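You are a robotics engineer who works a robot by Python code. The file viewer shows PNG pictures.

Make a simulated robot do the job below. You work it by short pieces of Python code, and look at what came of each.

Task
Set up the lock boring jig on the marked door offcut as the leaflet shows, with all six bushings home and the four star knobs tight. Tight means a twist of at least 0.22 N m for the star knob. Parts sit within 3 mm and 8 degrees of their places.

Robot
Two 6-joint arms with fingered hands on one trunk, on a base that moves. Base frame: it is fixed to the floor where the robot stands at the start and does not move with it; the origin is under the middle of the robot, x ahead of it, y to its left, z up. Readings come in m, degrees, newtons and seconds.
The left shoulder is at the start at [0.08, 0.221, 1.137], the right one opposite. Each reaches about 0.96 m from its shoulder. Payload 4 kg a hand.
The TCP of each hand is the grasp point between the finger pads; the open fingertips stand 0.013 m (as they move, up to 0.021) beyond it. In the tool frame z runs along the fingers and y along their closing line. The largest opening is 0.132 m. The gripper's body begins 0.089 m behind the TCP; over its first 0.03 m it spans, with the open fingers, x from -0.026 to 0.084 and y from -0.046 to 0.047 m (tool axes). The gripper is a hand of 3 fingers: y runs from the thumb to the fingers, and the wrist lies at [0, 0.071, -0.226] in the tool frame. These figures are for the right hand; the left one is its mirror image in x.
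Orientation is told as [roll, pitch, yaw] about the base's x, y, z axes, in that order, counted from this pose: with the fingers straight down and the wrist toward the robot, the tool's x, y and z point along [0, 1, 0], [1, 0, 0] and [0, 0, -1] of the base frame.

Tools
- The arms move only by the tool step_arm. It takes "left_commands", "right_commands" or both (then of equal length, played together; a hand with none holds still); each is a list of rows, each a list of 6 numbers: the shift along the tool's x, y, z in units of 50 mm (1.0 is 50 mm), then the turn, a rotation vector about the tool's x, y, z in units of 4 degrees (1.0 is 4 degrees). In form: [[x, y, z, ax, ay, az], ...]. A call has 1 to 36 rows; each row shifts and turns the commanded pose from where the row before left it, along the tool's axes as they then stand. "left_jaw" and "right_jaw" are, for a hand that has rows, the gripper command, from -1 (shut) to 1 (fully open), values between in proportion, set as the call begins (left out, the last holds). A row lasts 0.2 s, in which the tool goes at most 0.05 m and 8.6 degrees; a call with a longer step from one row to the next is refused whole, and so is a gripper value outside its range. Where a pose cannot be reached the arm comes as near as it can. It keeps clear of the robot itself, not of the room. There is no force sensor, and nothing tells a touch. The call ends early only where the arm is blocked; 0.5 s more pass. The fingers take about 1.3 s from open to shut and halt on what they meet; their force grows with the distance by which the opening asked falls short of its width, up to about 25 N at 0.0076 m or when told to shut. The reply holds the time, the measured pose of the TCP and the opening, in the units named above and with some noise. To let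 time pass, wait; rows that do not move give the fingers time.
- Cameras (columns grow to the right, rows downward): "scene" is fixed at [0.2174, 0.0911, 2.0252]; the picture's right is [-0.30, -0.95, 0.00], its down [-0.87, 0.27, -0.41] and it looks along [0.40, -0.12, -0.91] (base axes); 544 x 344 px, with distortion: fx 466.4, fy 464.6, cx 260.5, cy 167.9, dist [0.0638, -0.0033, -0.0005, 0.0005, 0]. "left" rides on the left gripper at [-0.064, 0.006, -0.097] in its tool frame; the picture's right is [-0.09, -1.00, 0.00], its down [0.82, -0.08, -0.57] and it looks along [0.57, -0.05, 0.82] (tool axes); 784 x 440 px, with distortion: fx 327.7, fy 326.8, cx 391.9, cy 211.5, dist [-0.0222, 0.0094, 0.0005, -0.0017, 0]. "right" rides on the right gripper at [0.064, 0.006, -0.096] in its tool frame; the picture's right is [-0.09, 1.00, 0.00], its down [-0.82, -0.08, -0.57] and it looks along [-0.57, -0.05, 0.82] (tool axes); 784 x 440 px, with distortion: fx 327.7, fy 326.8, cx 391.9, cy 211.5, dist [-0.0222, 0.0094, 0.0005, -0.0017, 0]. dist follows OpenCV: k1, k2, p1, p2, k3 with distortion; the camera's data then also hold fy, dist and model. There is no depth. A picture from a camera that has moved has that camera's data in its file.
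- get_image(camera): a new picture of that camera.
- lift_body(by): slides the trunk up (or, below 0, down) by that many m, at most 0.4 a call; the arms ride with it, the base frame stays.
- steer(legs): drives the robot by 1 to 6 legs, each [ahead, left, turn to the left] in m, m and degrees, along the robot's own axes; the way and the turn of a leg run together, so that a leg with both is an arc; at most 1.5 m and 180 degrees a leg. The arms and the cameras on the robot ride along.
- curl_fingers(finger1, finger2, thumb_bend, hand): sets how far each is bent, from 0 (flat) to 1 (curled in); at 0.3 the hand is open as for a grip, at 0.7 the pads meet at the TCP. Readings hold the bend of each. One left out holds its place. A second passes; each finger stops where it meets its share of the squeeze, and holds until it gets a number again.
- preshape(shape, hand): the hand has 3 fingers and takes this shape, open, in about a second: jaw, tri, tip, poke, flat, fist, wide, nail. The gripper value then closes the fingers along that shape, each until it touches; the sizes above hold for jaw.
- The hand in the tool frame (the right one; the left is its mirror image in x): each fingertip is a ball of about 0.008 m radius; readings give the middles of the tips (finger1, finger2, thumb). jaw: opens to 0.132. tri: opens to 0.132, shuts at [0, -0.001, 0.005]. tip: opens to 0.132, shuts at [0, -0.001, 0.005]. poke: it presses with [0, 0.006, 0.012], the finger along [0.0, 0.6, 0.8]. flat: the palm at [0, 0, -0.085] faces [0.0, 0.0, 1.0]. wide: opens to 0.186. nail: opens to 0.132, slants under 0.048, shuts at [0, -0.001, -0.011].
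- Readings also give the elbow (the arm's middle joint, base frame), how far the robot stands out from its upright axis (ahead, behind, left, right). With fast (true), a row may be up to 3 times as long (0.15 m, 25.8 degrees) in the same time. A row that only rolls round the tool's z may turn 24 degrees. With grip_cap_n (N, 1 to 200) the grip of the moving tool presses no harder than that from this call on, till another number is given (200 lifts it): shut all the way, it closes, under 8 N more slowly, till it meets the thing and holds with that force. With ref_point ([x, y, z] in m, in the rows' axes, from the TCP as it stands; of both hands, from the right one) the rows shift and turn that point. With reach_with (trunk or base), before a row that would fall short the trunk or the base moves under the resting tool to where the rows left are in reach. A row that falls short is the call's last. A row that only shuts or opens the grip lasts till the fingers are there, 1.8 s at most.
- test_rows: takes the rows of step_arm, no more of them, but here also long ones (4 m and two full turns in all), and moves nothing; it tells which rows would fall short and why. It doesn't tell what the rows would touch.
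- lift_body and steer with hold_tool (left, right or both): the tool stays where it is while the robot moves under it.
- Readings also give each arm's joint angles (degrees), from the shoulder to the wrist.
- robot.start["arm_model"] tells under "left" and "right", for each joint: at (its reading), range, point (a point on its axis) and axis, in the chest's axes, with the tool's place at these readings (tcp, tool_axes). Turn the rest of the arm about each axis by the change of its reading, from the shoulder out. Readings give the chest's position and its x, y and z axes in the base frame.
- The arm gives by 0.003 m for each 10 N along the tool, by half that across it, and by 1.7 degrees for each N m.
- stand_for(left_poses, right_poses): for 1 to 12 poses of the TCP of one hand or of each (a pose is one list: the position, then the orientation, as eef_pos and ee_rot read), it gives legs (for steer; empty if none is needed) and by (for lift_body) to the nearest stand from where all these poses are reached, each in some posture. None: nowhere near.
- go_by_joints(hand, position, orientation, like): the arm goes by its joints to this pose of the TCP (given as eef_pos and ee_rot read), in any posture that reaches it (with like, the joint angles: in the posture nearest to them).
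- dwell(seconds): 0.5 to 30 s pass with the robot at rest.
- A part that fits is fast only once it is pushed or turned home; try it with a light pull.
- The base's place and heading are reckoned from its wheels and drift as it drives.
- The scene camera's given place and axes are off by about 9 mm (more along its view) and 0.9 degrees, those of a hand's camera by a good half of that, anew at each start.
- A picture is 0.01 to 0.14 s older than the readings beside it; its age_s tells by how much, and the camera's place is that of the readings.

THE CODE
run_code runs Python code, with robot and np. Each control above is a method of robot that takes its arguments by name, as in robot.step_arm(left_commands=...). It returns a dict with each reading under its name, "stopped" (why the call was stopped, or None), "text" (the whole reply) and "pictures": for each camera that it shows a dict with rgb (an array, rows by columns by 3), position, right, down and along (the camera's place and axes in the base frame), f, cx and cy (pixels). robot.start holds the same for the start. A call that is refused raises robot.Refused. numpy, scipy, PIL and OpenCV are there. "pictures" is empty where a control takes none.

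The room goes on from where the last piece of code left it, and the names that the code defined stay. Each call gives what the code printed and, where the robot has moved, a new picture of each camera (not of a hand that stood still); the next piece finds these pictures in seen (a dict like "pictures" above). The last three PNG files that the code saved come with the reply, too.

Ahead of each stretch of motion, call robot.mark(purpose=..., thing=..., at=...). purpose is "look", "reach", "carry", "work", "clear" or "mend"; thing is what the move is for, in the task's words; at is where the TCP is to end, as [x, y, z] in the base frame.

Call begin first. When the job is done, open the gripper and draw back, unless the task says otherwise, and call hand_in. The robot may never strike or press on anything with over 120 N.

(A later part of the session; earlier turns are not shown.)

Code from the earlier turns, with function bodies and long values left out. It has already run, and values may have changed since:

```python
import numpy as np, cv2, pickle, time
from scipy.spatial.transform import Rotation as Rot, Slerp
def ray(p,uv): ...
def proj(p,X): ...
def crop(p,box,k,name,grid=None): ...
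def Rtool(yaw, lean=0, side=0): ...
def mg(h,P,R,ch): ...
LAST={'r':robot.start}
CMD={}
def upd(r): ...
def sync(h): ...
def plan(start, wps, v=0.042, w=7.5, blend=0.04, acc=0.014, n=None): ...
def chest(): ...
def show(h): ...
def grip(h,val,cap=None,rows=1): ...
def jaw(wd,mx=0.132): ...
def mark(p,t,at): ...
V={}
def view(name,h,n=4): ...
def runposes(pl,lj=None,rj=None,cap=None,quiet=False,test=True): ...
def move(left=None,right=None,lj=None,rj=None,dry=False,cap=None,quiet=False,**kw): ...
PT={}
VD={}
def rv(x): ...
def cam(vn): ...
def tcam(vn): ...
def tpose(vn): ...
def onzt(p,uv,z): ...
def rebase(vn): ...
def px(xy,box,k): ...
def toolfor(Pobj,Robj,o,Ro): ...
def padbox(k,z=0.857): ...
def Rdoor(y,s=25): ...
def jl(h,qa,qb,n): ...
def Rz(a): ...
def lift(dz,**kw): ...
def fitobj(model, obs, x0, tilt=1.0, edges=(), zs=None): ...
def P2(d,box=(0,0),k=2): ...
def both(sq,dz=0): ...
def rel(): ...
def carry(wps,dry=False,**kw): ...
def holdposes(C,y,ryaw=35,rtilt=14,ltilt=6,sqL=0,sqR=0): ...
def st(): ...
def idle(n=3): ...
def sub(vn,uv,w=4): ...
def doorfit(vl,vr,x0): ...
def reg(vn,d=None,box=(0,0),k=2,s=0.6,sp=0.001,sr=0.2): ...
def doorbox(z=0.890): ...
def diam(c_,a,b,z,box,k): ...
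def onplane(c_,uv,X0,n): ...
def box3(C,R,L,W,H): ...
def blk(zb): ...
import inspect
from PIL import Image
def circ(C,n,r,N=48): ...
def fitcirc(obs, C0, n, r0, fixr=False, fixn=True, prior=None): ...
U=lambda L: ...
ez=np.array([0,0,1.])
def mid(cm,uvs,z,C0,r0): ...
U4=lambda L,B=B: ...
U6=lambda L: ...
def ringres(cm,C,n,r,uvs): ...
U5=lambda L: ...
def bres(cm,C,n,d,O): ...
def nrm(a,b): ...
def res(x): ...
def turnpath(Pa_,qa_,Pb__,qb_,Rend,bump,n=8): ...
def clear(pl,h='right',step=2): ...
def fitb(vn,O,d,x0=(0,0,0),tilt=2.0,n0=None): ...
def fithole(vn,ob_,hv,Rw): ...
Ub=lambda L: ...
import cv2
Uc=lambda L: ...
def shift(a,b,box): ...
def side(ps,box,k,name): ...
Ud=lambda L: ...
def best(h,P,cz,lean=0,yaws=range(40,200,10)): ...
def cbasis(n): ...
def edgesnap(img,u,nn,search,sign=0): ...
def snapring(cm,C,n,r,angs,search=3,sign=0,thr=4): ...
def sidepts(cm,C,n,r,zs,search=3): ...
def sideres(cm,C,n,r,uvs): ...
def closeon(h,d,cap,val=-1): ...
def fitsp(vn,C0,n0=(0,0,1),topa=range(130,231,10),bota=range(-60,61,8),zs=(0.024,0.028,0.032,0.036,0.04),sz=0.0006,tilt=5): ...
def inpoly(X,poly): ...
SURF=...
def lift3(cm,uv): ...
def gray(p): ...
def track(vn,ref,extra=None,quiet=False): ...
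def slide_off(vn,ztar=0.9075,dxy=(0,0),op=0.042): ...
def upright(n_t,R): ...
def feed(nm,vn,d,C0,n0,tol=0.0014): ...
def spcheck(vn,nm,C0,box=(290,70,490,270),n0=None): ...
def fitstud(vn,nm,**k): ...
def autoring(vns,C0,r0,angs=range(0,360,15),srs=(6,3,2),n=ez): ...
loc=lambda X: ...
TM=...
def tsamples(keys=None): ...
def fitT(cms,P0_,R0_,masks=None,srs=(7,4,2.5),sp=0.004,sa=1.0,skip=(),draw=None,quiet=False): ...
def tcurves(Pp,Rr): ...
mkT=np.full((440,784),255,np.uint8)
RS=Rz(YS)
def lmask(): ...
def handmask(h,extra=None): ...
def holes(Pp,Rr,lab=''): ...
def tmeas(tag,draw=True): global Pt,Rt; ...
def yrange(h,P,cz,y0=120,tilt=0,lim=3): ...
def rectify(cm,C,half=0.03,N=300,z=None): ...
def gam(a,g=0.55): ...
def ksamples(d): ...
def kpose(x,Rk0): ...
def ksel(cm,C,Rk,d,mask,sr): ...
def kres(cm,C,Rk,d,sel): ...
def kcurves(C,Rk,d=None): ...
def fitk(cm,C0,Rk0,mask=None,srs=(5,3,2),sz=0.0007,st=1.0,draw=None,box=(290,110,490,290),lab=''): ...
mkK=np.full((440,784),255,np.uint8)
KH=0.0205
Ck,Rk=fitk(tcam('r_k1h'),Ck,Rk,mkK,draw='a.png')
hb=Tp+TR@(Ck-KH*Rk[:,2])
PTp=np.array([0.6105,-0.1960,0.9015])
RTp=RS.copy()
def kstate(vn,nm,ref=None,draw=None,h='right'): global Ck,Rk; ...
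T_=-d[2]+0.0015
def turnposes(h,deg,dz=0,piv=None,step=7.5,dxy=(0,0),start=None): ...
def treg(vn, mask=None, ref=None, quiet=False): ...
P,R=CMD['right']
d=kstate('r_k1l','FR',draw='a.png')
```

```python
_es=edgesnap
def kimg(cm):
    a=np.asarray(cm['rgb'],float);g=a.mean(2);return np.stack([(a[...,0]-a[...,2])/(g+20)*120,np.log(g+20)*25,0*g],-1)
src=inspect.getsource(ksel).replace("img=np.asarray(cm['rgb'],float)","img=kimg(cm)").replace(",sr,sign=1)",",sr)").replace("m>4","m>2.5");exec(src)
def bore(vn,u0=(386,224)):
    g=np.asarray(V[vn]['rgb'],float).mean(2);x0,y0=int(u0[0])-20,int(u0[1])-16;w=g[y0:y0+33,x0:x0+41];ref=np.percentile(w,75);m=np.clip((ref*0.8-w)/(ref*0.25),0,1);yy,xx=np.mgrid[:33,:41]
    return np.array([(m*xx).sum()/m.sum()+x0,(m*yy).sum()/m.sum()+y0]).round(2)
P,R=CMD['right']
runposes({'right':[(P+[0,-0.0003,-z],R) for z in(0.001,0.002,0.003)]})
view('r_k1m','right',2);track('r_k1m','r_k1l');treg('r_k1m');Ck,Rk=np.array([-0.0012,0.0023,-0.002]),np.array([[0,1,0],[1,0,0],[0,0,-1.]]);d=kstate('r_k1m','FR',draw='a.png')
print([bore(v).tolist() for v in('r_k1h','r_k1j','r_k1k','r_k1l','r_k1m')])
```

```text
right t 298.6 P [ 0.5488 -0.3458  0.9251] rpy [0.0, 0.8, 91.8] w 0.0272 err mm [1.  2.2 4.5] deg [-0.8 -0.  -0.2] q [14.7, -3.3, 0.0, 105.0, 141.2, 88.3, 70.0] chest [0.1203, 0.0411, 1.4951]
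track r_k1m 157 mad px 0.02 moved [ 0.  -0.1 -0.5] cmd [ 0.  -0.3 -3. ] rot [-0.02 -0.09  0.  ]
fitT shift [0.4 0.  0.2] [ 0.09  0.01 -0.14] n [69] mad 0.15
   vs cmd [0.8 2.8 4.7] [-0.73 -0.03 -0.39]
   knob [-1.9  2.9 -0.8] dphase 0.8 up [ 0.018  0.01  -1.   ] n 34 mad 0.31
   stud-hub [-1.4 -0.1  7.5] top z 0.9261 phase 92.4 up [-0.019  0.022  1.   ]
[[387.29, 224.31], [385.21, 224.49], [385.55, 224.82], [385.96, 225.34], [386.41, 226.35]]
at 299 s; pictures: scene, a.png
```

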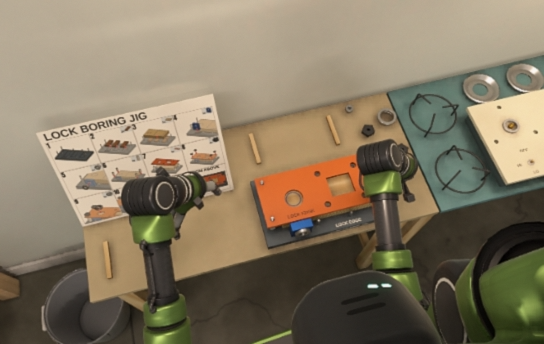

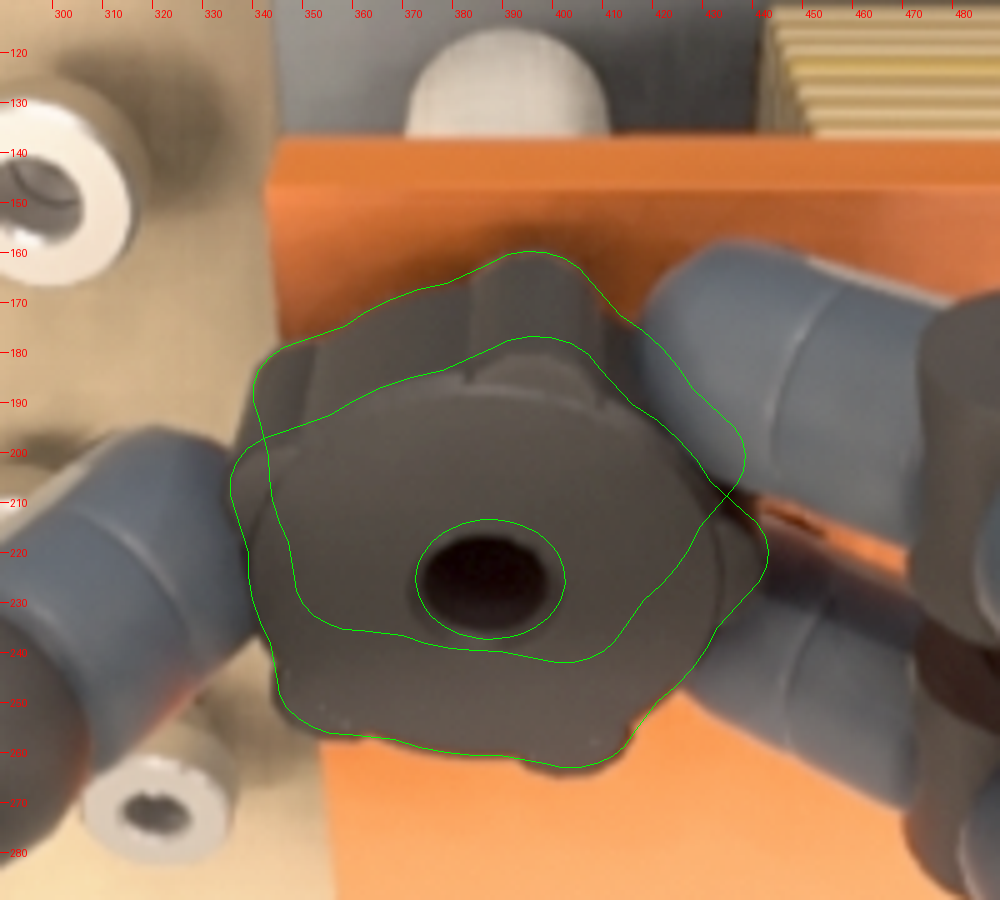

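```python
piv=np.array([-0.0003,0.0022,0])
runposes({'right':turnposes('right',-36,0.0008,piv=piv,dxy=(0,-0.0003))})
view('r_k1n','right',2);treg('r_k1n');print(bore('r_k1n'))
grip('right',jaw(0.046),200)
view('r_k1o','right',3);track('r_k1o','r_k1n');treg('r_k1o');print(bore('r_k1o'))
def kz(vn,nm):
    cm=cam(vn);X=PT['st'+nm];u=bore(vn,np.ravel(proj(cm,X*[1,1,0]+[0,0,tpose(vn)[0][2]+0.002])));d_=ray(cm,u)[0];o=cm['position'];hh=d_[:2]/np.linalg.norm(d_[:2]);t=((X[:2]-o[:2])@hh)/np.linalg.norm(d_[:2]);Y=o+t*d_
    print(vn,'bore z',Y[2].round(4),'side mm',((Y-X)[:2]@[-hh[1],hh[0]]*1000).round(1));return Y[2]
for v in('r_k1l','r_k1m','r_k1n','r_k1o'): kz(v,'FR')
q=dict(V['r_k1o']);q['rgb']=gam(q['rgb'],0.75);crop(q,(290,110,490,290),5,'a.png',10)
```

```text
right t 300.4 P [ 0.5475 -0.346   0.9247] rpy [-0.3, 0.7, 55.9] w 0.0275 err mm [0.9 1.7 3.3] deg [-0.7  0.1 -0.1] q [14.9, 3.1, 0.0, 98.0, 138.8, 110.6, 97.5] chest [0.121, 0.04, 1.4956]
fitT shift [-0.8 -1.4  0.3] [-0.09 -0.22 -0.34] n [51] mad 0.27
   vs cmd [-0.   3.8  3.9] [-0.61  0.4  -0.38]
[387.4  227.04]
grip right 0.0467 [0.56, 0.56, 0.56] [[0.0122, 0.0305, 0.005], [-0.012, 0.0317, 0.0054], [-0.0006, -0.0308, 0.0035]]
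track r_k1o 95 mad px 0.06 moved [-1.1 -1.8 -1.3] cmd [0. 0. 0.] rot [ 0.09  0.08 -0.43]
fitT shift [ 0.2 -0.2 -0.1] [-0.14 -0.45 -0.3 ] n [53] mad 0.28
   vs cmd [-1.   1.8  2.8] [-0.47  0.71 -0.71]
[392.97 228.9 ]
r_k1l bore z 0.9275 side mm 0.1
r_k1m bore z 0.9277 side mm 0.2
r_k1n bore z 0.9271 side mm 0.2
r_k1o bore z 0.9276 side mm 0.2
at 302 s; pictures: scene, right, a.png
```

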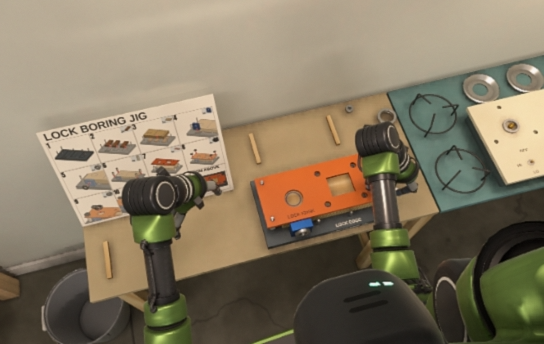

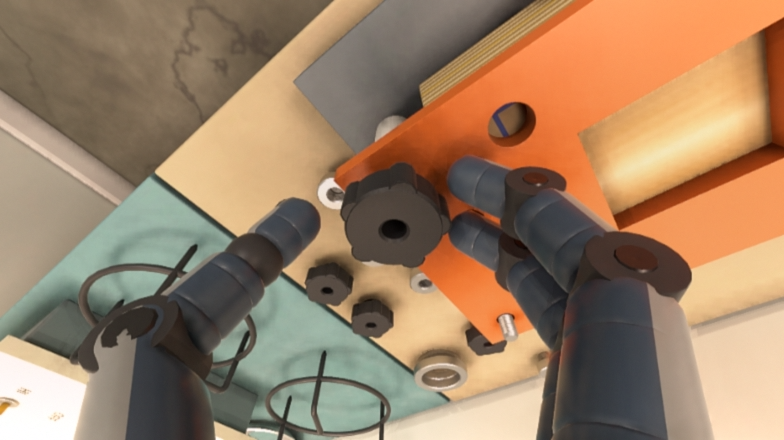

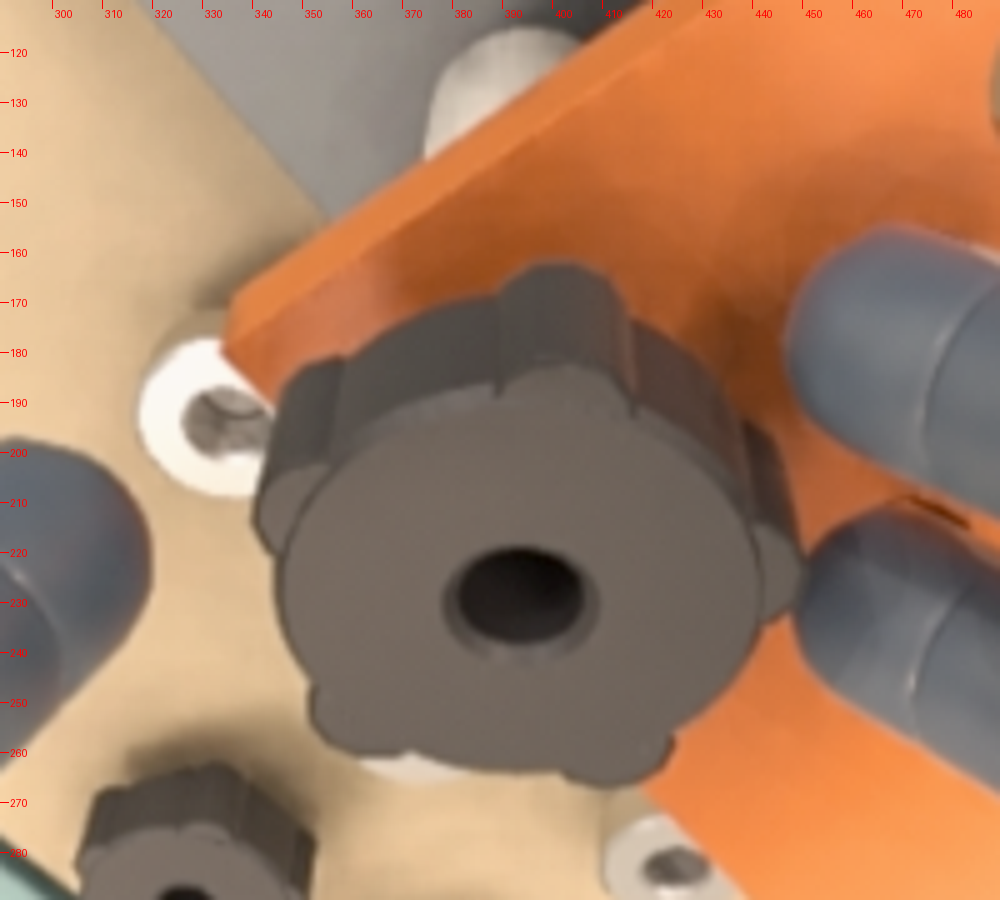

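```python
rebase('r_k1o')
KP=np.array([-0.0008,0.0023,0])
def kpose_h(nm,yaw,z,h='right'):
    R=Rtool(yaw);kp=KP*[1 if h=='right' else -1,1,1];return PT['st'+nm]*[1,1,0]+[0,0,z]-R@kp,R
def arc(nm,y0,y1,z0,z1,h='right',step=8.4,start=None,dfrom=None):
    n=max(2,int(np.ceil(abs(y1-y0)/step))+1);w_=np.ones(n);w_[0]=w_[-1]=0.5;t=np.cumsum(w_)/w_.sum()
    out=[kpose_h(nm,y0+(y1-y0)*a,z0+(z1-z0)*a,h) for a in t]
    if start is not None:
        S0=kpose_h(nm,y0,z0,h);dP=start[0]-S0[0];dR=Rot.from_matrix(start[1]@S0[1].T).as_rotvec()
        out=[(P_+dP*max(0,1-(i+1)/3),rv(dR*max(0,1-(i+1)/3))@R_) for i,(P_,R_) in enumerate(out)]
    return out
# is a faster roll accepted about a ref_point?
for a in[dict(),dict(ref_point=[-0.0008,0.0023,0])]:
    try: print(robot.test_rows(right_commands=[[0,0,0,0,0,-4.5]]*4,**a)['text'][:200])
    except Exception as e: print('refused',e)
runposes({'right':arc('FR',55.5,127.5,0.9268,0.9268,step=8.0,start=CMD['right'])})
view('r_k1p','right',3);treg('r_k1p');kz('r_k1p','FR');print(bore('r_k1p'))
```

```text
every row is in reach
right fingertips at the last pose, as now bent (base frame): [[0.517, -0.329, 0.918], [0.536, -0.314, 0.918], [0.565, -0.371, 0.92]]
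every row is in reach
right fingertips at the last pose, as now bent (base frame): [[0.52, -0.33, 0.918], [0.538, -0.315, 0.918], [0.568, -0.372, 0.92]]
right t 304.6 P [ 0.549  -0.3456  0.9249] rpy [-0.5, 0.5, 127.8] w 0.0463 err mm [-1.2 -0.5 -1.9] deg [-0.1 -0.7  0.3] q [19.4, -8.8, 0.0, 110.6, 158.0, 67.4, 35.2] chest [0.1212, 0.0389, 1.4951]
fitT shift [0.8 0.3 0.6] [-0.38  0.04 -0.46] n [66] mad 0.09
   vs cmd [-0.9  0.6 -0.6] [-0.38 -0.94 -0.24]
r_k1p bore z 0.9269 side mm 1.1
[385.78 224.12]
at 305 s; pictures: scene, right
```

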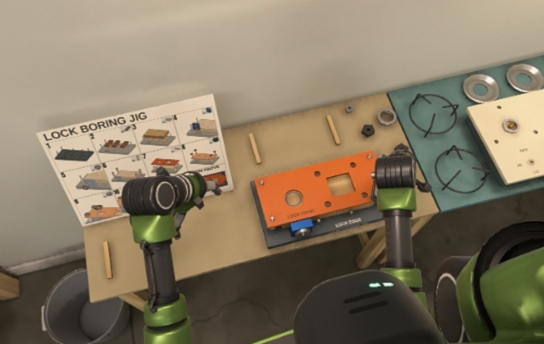

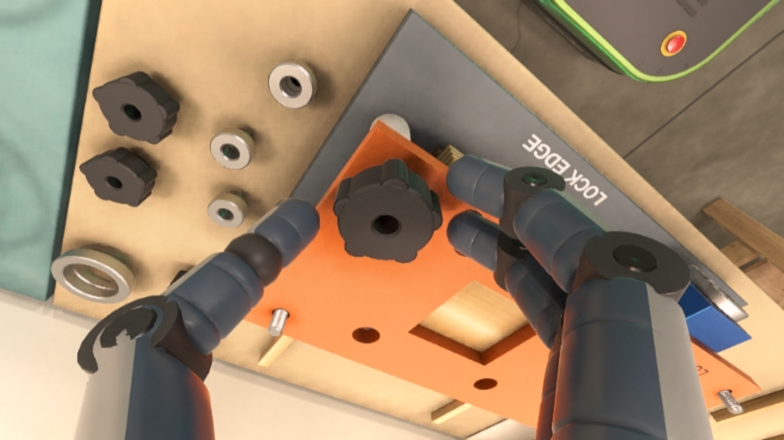

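```python
def rollrows(deg,step=15):
    n=max(2,int(np.ceil(abs(deg)/step))+1);w_=np.ones(n);w_[0]=w_[-1]=0.5;return [[0,0,0,0,0,float(-deg*a/w_.sum()/4)] for a in w_]
def roll(h,deg,pre=None,post=None,step=15,**kw):
    rows=([pre] if pre is not None else [])+rollrows(deg,step)+([post] if post is not None else []);kp=KP*[1 if h=='right' else -1,1,1]
    r=upd(robot.step_arm(**{h+'_commands':rows},ref_point=kp.tolist(),**kw))
    P,R=CMD[h];Q=P+R@kp
    for x in rows: Q=Q+R@np.array(x[:3])*0.05;R=R@rv(np.radians(np.array(x[3:])*4))
    CMD[h]=(Q-R@kp,R)
    if r['stopped'] or 'out of reach' in r['text']: print(r['text']);sync(h);raise Exception('ended early')
    return r
t0=LAST['r']['time']
grip('right',-1,10)
roll('right',-72,pre=[0,0,0.024,0,0,0]);show('right')
view('r_k1q','right',1);print(bore('r_k1q'))
grip('right',jaw(0.046),200)
roll('right',72,pre=[0,0,-0.024,0,0,0]);show('right')
view('r_k1r','right',3);track('r_k1r','r_k1p');kz('r_k1p','FR');kz('r_k1r','FR');print(bore('r_k1r'),LAST['r']['time']-t0)
```

```text
grip right 0.0279 [0.62, 0.62, 0.61] [[0.0124, 0.0211, 0.0046], [-0.0118, 0.0214, 0.0059], [0.0, -0.0222, 0.0038]]
right t 308.1 P [ 0.5473 -0.3439  0.9252] rpy [-0.4, -0.4, 56.0] w 0.0268 err mm [-0.2  0.3 -0.4] deg [ 0.1 -0.6  0.5] q [15.2, 2.8, 0.0, 98.5, 139.8, 110.2, 97.6] chest [0.1213, 0.0391, 1.4951]
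[384.56 225.99]
grip right 0.0457 [0.56, 0.56, 0.56] [[0.0119, 0.0312, 0.0052], [-0.0121, 0.0311, 0.0061], [-0.0003, -0.0308, 0.0037]]
right t 311.3 P [ 0.5513 -0.3465  0.9256] rpy [-0.2, 0.3, 128.0] w 0.0459 err mm [ 1.1 -1.4 -1.2] deg [-0.1 -0.3  0.5] q [19.4, -8.4, 0.0, 110.3, 158.1, 67.7, 34.8] chest [0.1214, 0.0389, 1.4951]
track r_k1r 160 mad px 0.05 moved [ 1.1 -0.5  0.1] cmd [0. 0. 0.] rot [0.01 0.29 0.18]
r_k1p bore z 0.9269 side mm 1.1
r_k1r bore z 0.9267 side mm 1.1
[388.86 222.06] 6.699999999999989
at 311 s; pictures: scene
```

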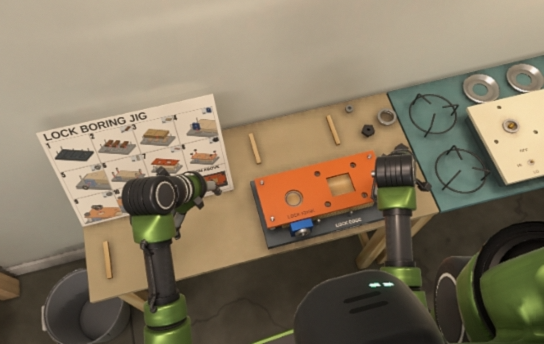

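```python
TH_=np.array([-0.0006,-0.0305,0.0037])
def thumbpose(X,R): return np.array(X)-R@TH_,R
def orbit(nm,R,a0,turns,z0,dz,rad=0.0125,per=9):
    n=int(round(turns*per));X=PT['st'+nm]*[1,1,0]
    return [thumbpose(X+[rad*np.cos(a0-2*np.pi*(i+1)/per),rad*np.sin(a0-2*np.pi*(i+1)/per),z0+dz*(i+1)/per],R) for i in range(n)]
rebase('r_k1r');P,R=CMD['right']
for yw in(128,120,110):
    Rs_=Rtool(yw)@rv(np.radians([-12,0,0]));print(yw,mg('right',thumbpose(PT['stFR']+[0,0,0.022],Rs_)[0],Rs_,chest()[0]))
Rs_=Rtool(124)@rv(np.radians([-12,0,0]));a0=np.radians(124+180);ztop=0.9274
X0=PT['stFR']*[1,1,0]+[0.0115*np.cos(a0),0.0115*np.sin(a0),ztop+0.008]
wp=[(P+[0,0,0.018],R),thumbpose(X0+[0,0,0.004],Rs_),(*thumbpose(X0-[0,0,0.0018],Rs_),0.003)]
pl=plan(CMD['right'],wp,blend=0.008)
for a,b in pl: print([np.round((a+b@np.array(t)-PT['stFR']*[1,1,0])*1000).tolist() for t in LAST['r']['right_fingertips']])
move(right=wp,blend=0.008,dry=True)
```

```text
128 ([-1, 22], [[21, -6, 112, 166, 83, 30], [21, -6, 112, -14, -83, -150]])
120 ([1, 30], [[20, -5, 111, 162, 85, 38], [20, -5, 111, -18, -85, -142]])
110 ([5, 26], [[19, -4, 111, 158, 88, 48], [19, -4, 111, -22, -88, -132]])
[[-27.0, 15.0, 931.0], [-8.0, 30.0, 930.0], [20.0, -27.0, 933.0]]
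[[-30.0, 20.0, 942.0], [-11.0, 34.0, 941.0], [17.0, -23.0, 941.0]]
[[-34.0, 28.0, 947.0], [-15.0, 41.0, 946.0], [11.0, -16.0, 940.0]]
[[-37.0, 32.0, 950.0], [-17.0, 46.0, 949.0], [7.0, -11.0, 939.0]]
[[-38.0, 34.0, 948.0], [-18.0, 47.0, 947.0], [6.0, -10.0, 936.0]]
[[-38.0, 34.0, 945.0], [-18.0, 47.0, 944.0], [6.0, -10.0, 934.0]]
right rows 6 margin,step,q (np.float64(-0.3), np.float64(5.6), array([ 21.2,  -3.7,   0. , 110.2, 164.2,  83.1,  33.4]))
every row is in reach
right fingertips at the last pose, as now bent (base frame): [[0.511, -0.31, 0.945], [0.531, -0.297, 0.944], [0.556, -0.354, 0.933]]
at 311 s; pictures: scene
```

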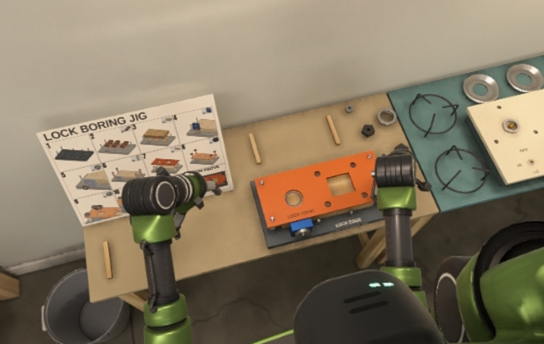

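```python
Rs_=Rtool(122);a0=np.radians(122+180)
X0=PT['stFR']*[1,1,0]+[0.0115*np.cos(a0),0.0115*np.sin(a0),ztop+0.008]
wp=[(P+[0,0,0.018],R),thumbpose(X0+[0,0,0.004],Rs_),(*thumbpose(X0-[0,0,0.0018],Rs_),0.003)]
mark('work','star knob',wp[-1][0])
move(right=wp,blend=0.006)
view('r_k1s','right',2);track('r_k1s','r_k1r');kz('r_k1s','FR')
Tp,TR=tpose('r_k1s');print('thumb',((Tp+TR@np.array(LAST['r']['right_fingertips'][2])-PT['stFR']*[1,1,0])*1000).round(1))
q=dict(V['r_k1s']);q['rgb']=gam(q['rgb'],0.75);crop(q,(230,110,430,290),5,'a.png',10)
```

```text
right t 312.8 P [ 0.5387 -0.3287  0.9409] rpy [-0.1, 0.5, 122.4] w 0.0466 err mm [-0.2 -1.8  3.6] deg [-0.4 -0.4  0.4] q [15.9, -10.0, 0.0, 114.2, 153.3, 73.4, 42.3] chest [0.1191, 0.0391, 1.4959]
track r_k1s 128 mad px 0.33 moved [-12.5  17.9  14.3] cmd [-11.3  18.1  10.5] rot [-0.04 -0.36 -5.56]
r_k1s bore z 0.94 side mm -0.7
thumb [  6.5 -12.  937. ]
at 313 s; pictures: scene, right, a.png
```

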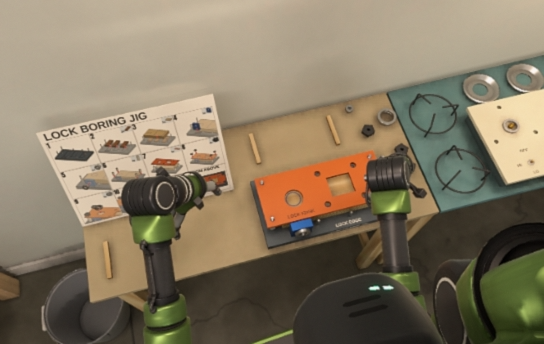

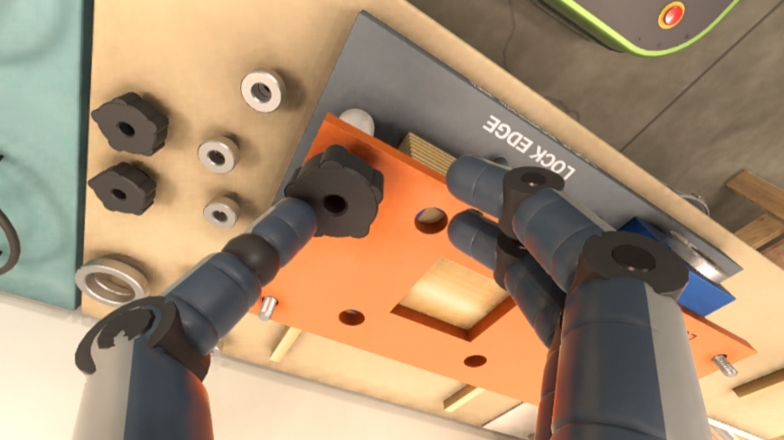

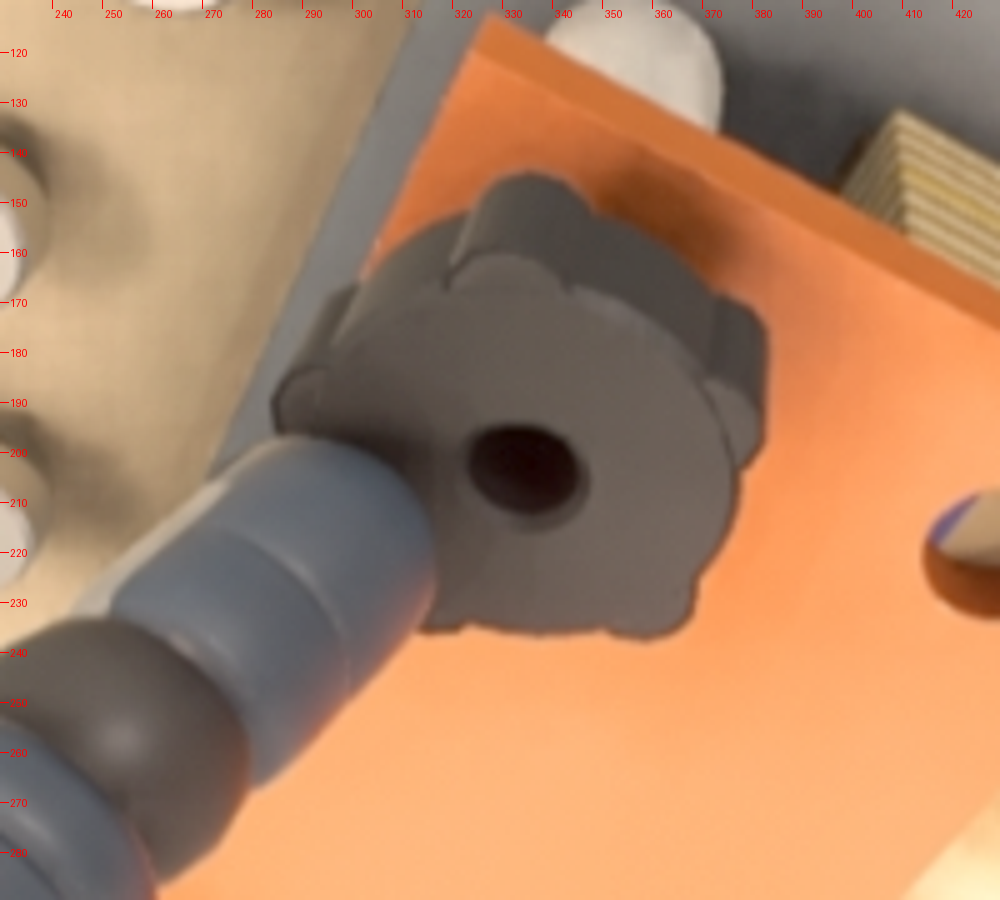

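```python
TH_=np.array([-0.0006,-0.0610,0.0037])
P,R=CMD['right']
Pn,_=thumbpose(X0,Rs_)
move(right=[(P+[0,0,0.009],R)],quiet=True)
move(right=[(Pn+[0,0,0.006],R,0.012)],rj=jaw(0.105),quiet=True)
print(LAST['r']['right_fingertips']);view('r_k1t','right',2);treg('r_k1t',mask=mkT)
Tp,TR=tpose('r_k1t');th=Tp+TR@np.array(LAST['r']['right_fingertips'][2]);print('thumb',((th-PT['stFR']*[1,1,0])*1000).round(1),(th-X0)*1000)
q=dict(V['r_k1t']);q['rgb']=gam(q['rgb'],0.75);crop(q,(150,110,350,290),5,'a.png',10)
```

```text
[[0.0123, 0.0603, 0.0064], [-0.0117, 0.0605, 0.0044], [0.0003, -0.0624, 0.0034]]
fitT shift [ 0.4  0.9 -0.3] [-0.07 -0.03 -0.22] n [156] mad 0.13
   vs cmd [-0.6 -0.4  0.4] [0.32 0.08 0.25]
thumb [  5.7 -11.6 941.7] [-0.4213 -1.8846  6.3292]
at 315 s; pictures: scene, right, a.png
```

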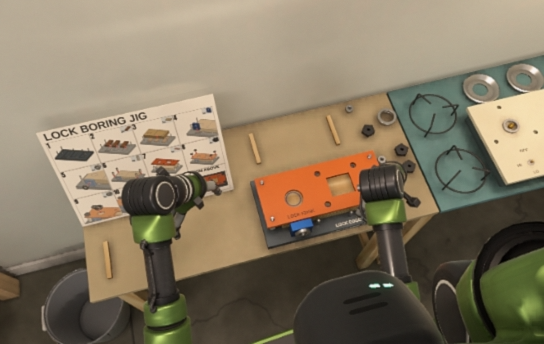

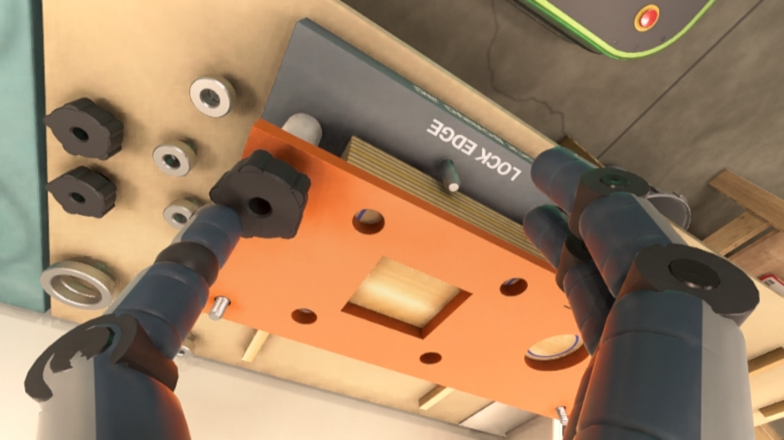

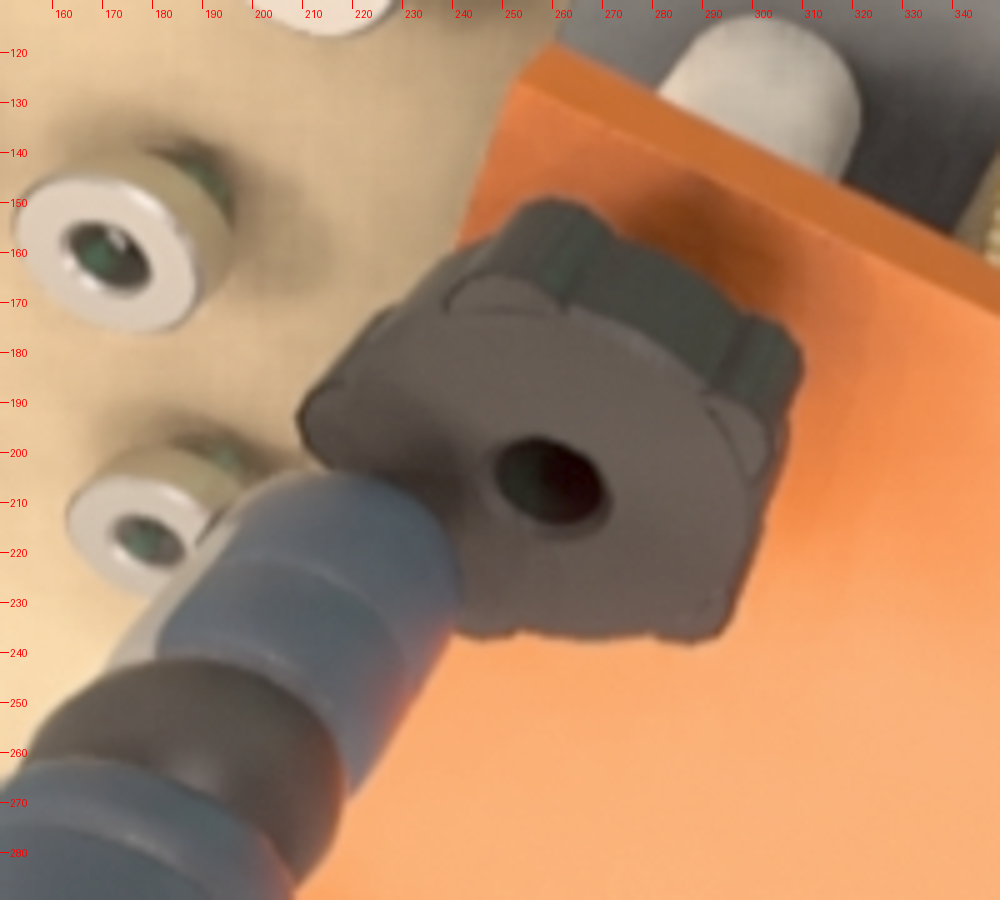

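```python
rebase('r_k1t');TH_=np.array([-0.0006,-0.0622,0.0036]);Rs_=CMD['right'][1]
def kzz(vn,nm,z0):
    cm=cam(vn);X=PT['st'+nm];z=z0
    g=np.asarray(V[vn]['rgb'],float).mean(2)
    for it in range(2):
        u0=np.ravel(proj(cm,X*[1,1,0]+[0,0,z]));m0=np.zeros(g.shape,np.uint8);cv2.fillPoly(m0,[np.round(np.asarray(proj(cm,circ(X*[1,1,0]+[0,0,z],ez,0.0068)))).astype(np.int32)],1)
        yy,xx=np.nonzero(m0);w=g[yy,xx];hi,lo=np.percentile(w,80),np.percentile(w,10);m=np.clip((lo+(hi-lo)*0.62-w)/((hi-lo)*0.25),0,1);u=np.array([(m*xx).sum(),(m*yy).sum()])/m.sum()
        d_=ray(cm,u)[0];o=cm['position'];hh=d_[:2]/np.linalg.norm(d_[:2]);t=((X[:2]-o[:2])@hh)/np.linalg.norm(d_[:2]);Y=o+t*d_;z=Y[2]
    Ck_,Rk_=None,None
    print(vn,'bore z',z.round(4),'side mm',((Y-X)[:2]@[-hh[1],hh[0]]*1000).round(1));return z
kzz('r_k1t','FR',0.9267)
move(right=[(*thumbpose(X0-[0,0,0.0016],Rs_),0.004)],quiet=True)
view('r_k1u','right',2);treg('r_k1u',mask=mkT);kzz('r_k1u','FR',0.9267)
runposes({'right':orbit('FR',Rs_,a0,2,X0[2]-0.0016,-0.001,rad=0.012,per=10)})
view('r_k1v','right',2);treg('r_k1v',mask=mkT);kzz('r_k1v','FR',0.925)
for v in('r_k1u','r_k1v'): V[v]['g']=dict(V[v],rgb=gam(V[v]['rgb'],0.75))
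side([V['r_k1u']['g'],V['r_k1v']['g']],(150,110,350,290),3.8,'a.png')
```

```text
r_k1t bore z 0.9274 side mm 0.4
fitT shift [-0.4  0.2 -0.7] [ 0.07 -0.06 -0.23] n [157] mad 0.14
   vs cmd [-0.2  0.6  1.5] [-0.23 -0.16 -0.  ]
r_k1u bore z 0.9275 side mm -0.3
right t 320.1 P [ 0.5227 -0.2981  0.9381] rpy [-0.1, 0.6, 122.8] w 0.1055 err mm [0.6 2.6 2.4] deg [-0.8 -0.5  0.5] q [11.4, -13.6, 0.0, 116.8, 151.0, 74.3, 46.7] chest [0.1192, 0.0399, 1.4951]
fitT shift [1.2 1.  1.3] [-0.1   0.03 -0.27] n [151] mad 0.15
   vs cmd [1.9 2.3 3.1] [-0.85 -0.63  0.18]
r_k1v bore z 0.9274 side mm 0.0
at 320 s; pictures: scene, right, t.png, a.png
```

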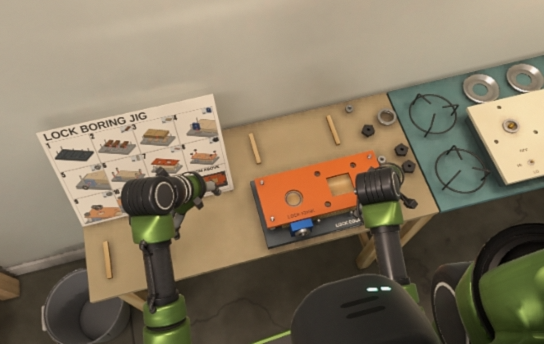

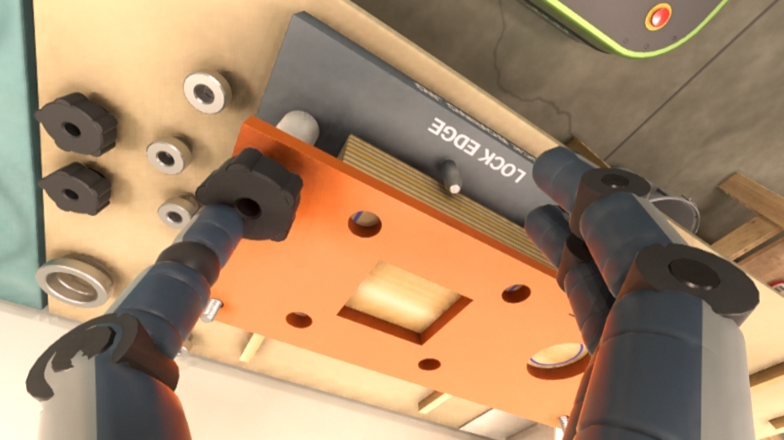

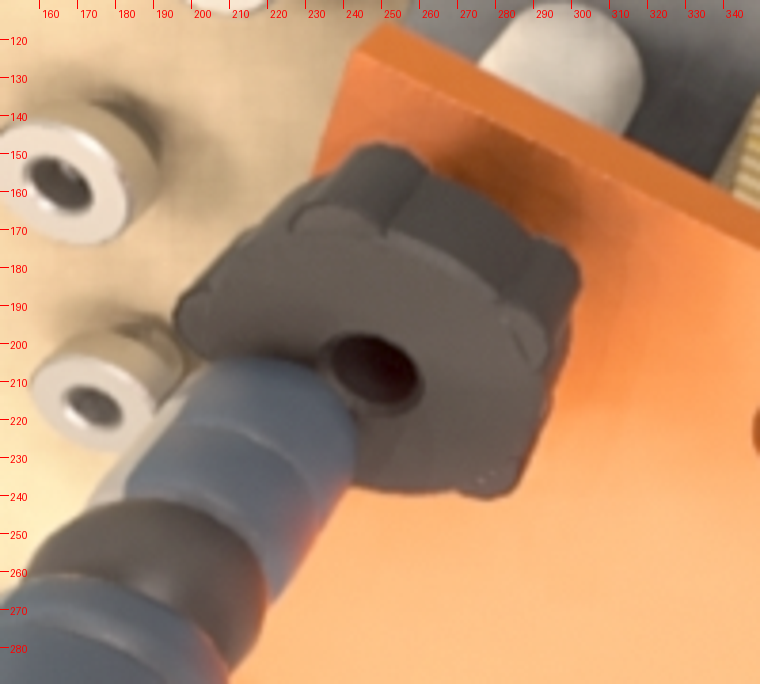

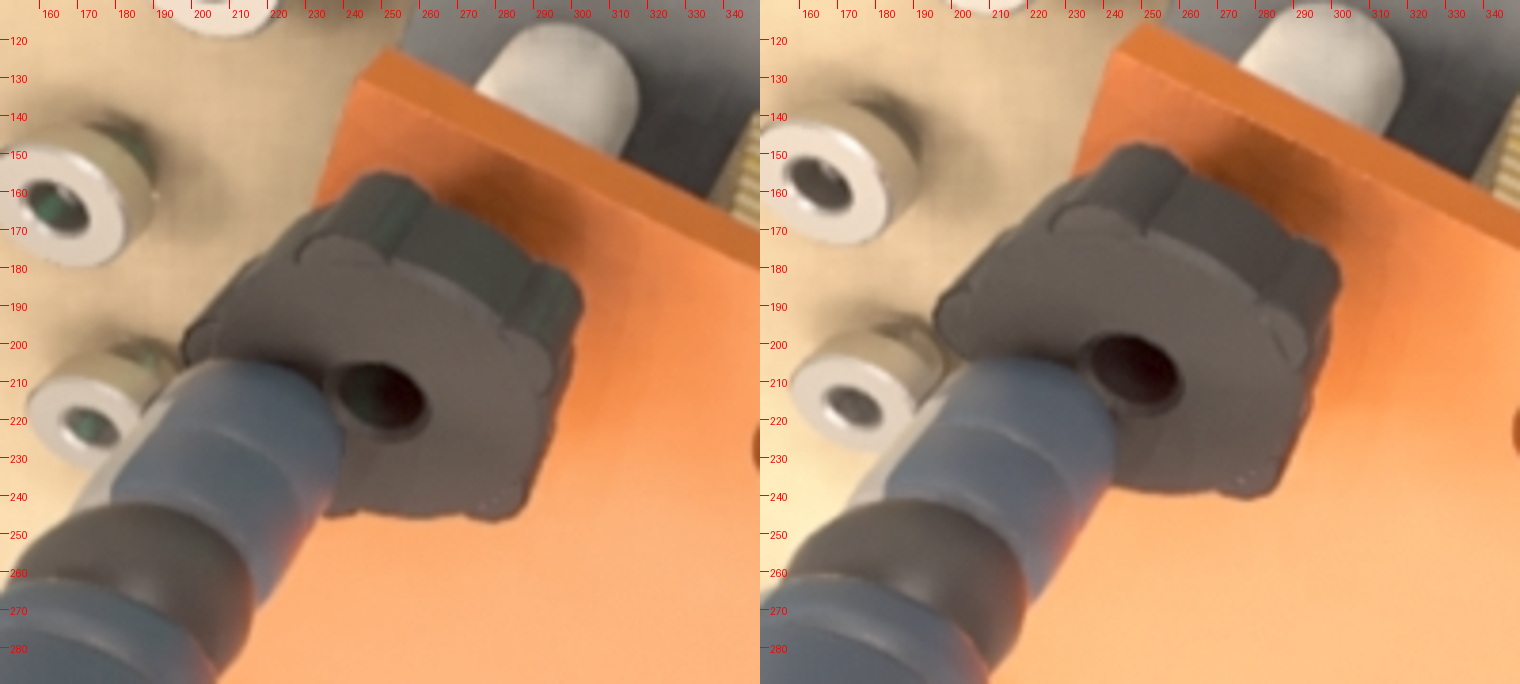

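```python
ims=[]
for v in('r_k1m','r_k1o','r_k1p','r_k1r','r_k1s','r_k1t','r_k1u','r_k1v'):
    a=gam(rectify(cam(v),PT['stFR'],half=0.028,N=360,z=0.9282),0.6).copy();cv2.circle(a,(180,180),int(0.0052/0.028*180),(0,255,0),1);cv2.circle(a,(180,180),int(0.0164/0.028*180),(0,255,0),1);cv2.putText(a,v,(5,15),0,0.5,(255,0,0));ims.append(a)
Image.fromarray(np.vstack([np.hstack(ims[:4]),np.hstack(ims[4:])])).save('a.png')
p=view('l_kb','left',4);print(proj(cam('l_kb'),PT['stFR']+[0,0,0.01]));Image.fromarray(p['rgb']).save('b.png')
```

```text
[709.9655 371.6836]
at 320 s; pictures: a.png, b.png
```

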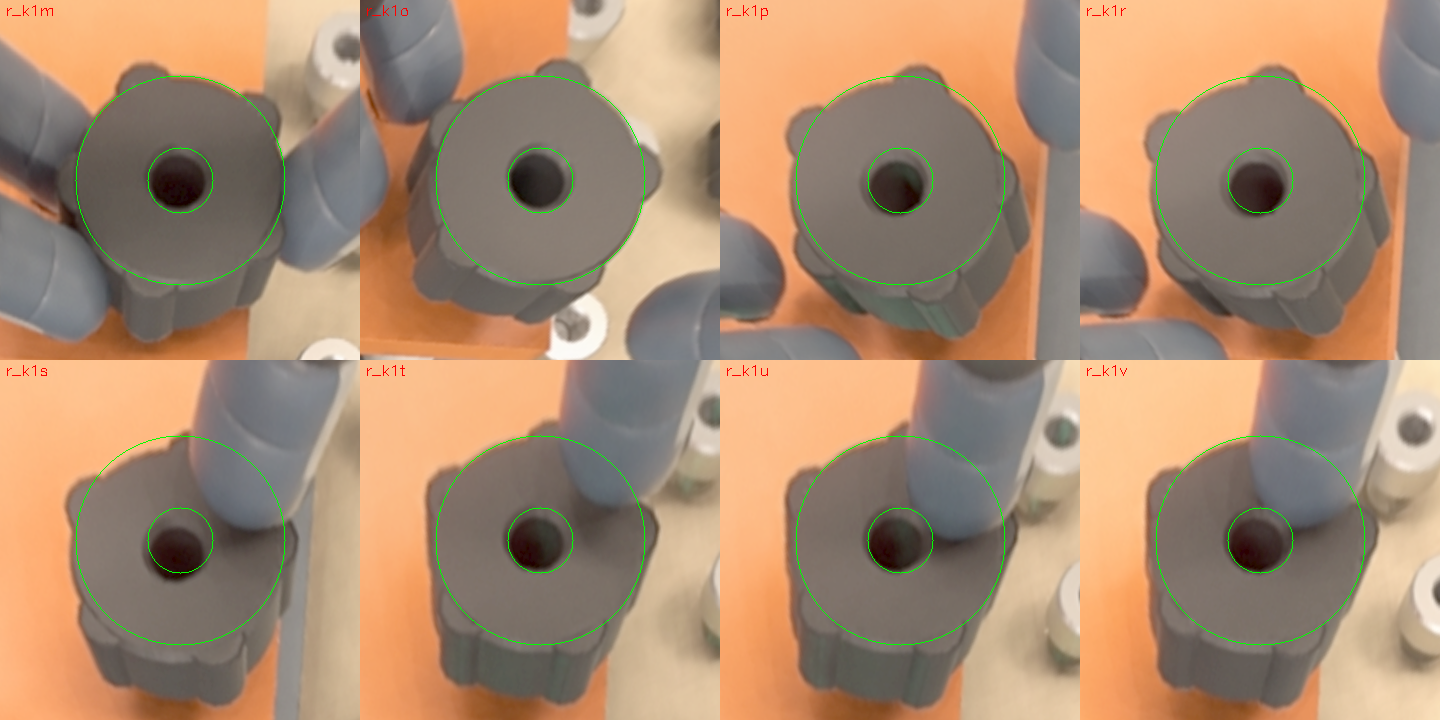

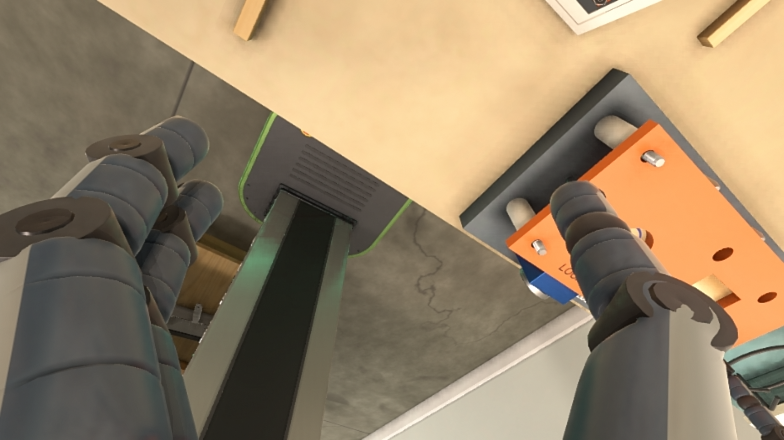

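```python
mark('look','star knob',CMD['left'][0])
upd(robot.preshape(shape='jaw',hand='left'));grip('left',jaw(0.046),200)
p=view('l_kc','left',8);print(proj(cam('l_kc'),PT['stFR']+[0,0,0.01]))
crop(dict(p,rgb=gam(p['rgb'],0.7)),(670,335,760,415),11,'a.png',10)
```

```text
grip left 0.0459 [0.56, 0.56, 0.56] [[-0.0124, 0.0309, 0.0048], [0.0121, 0.0314, 0.0049], [0.0003, -0.0317, 0.0043]]
[710.6581 371.7662]
at 324 s; pictures: scene, left, a.png
```

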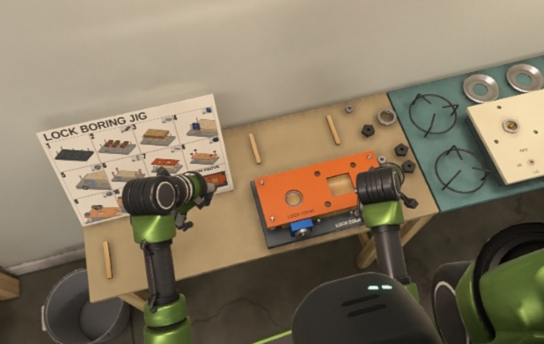

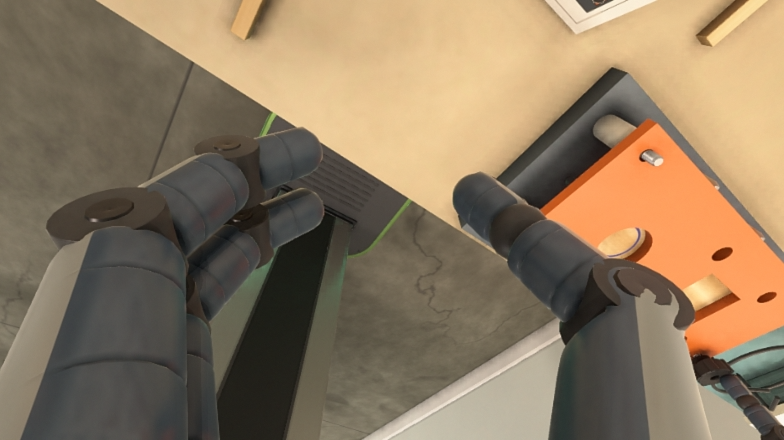

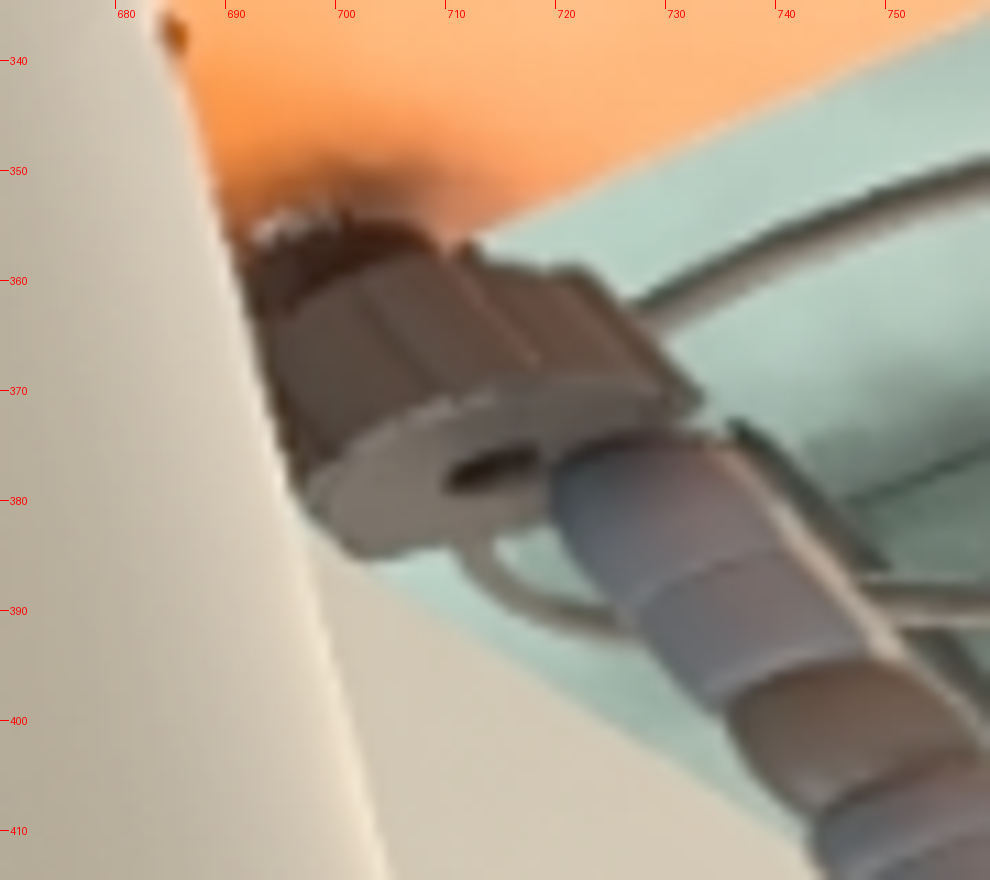

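```python
def lside(tag,n=6):
    p=view(tag,'left',n);g=np.asarray(p['rgb'],float).mean(2)
    g0=gray(V['l_kc']).astype(np.float32);g1=gray(p).astype(np.float32)
    cc,W=cv2.findTransformECC(g0[240:315,700:782],g1[240:315,700:782],np.eye(2,3,dtype=np.float32),cv2.MOTION_TRANSLATION,(3,100,1e-6),None,1);sh=W[:,2]
    return p,sh
rebase('r_k1v');P,R=CMD['right']
Pk,Rk_=kpose_h('FR',127.5,0.9268)
mark('reach','star knob',Pk)
move(right=[(P+[0,0,0.010],R),(Pk+[0,0,0.021],Rk_)],blend=0.006,quiet=True)
grip('right',jaw(0.046),200)
move(right=[(Pk,Rk_,0.01)],quiet=True)
view('r_k1w','right',2);treg('r_k1w');print(bore('r_k1w'));kzz('r_k1w','FR',0.927)
p0,sh0=lside('l_kd')
side([dict(p0,rgb=gam(p0['rgb'],0.7))],(670,335,760,415),8,'a.png')
```

```text
grip right 0.0443 [0.56, 0.56, 0.56] [[0.0122, 0.0306, 0.0062], [-0.0119, 0.0308, 0.0054], [0.0002, -0.0321, 0.0041]]
fitT shift [ 0.2  0.  -0.3] [-0.08 -0.02 -0.47] n [75] mad 0.1
   vs cmd [-2.3 -1.8 -4.6] [ 0.62  0.69 -0.69]
[389.33 234.12]
r_k1w bore z 0.9266 side mm 0.9
at 328 s; pictures: scene, right, t.png, a.png
```

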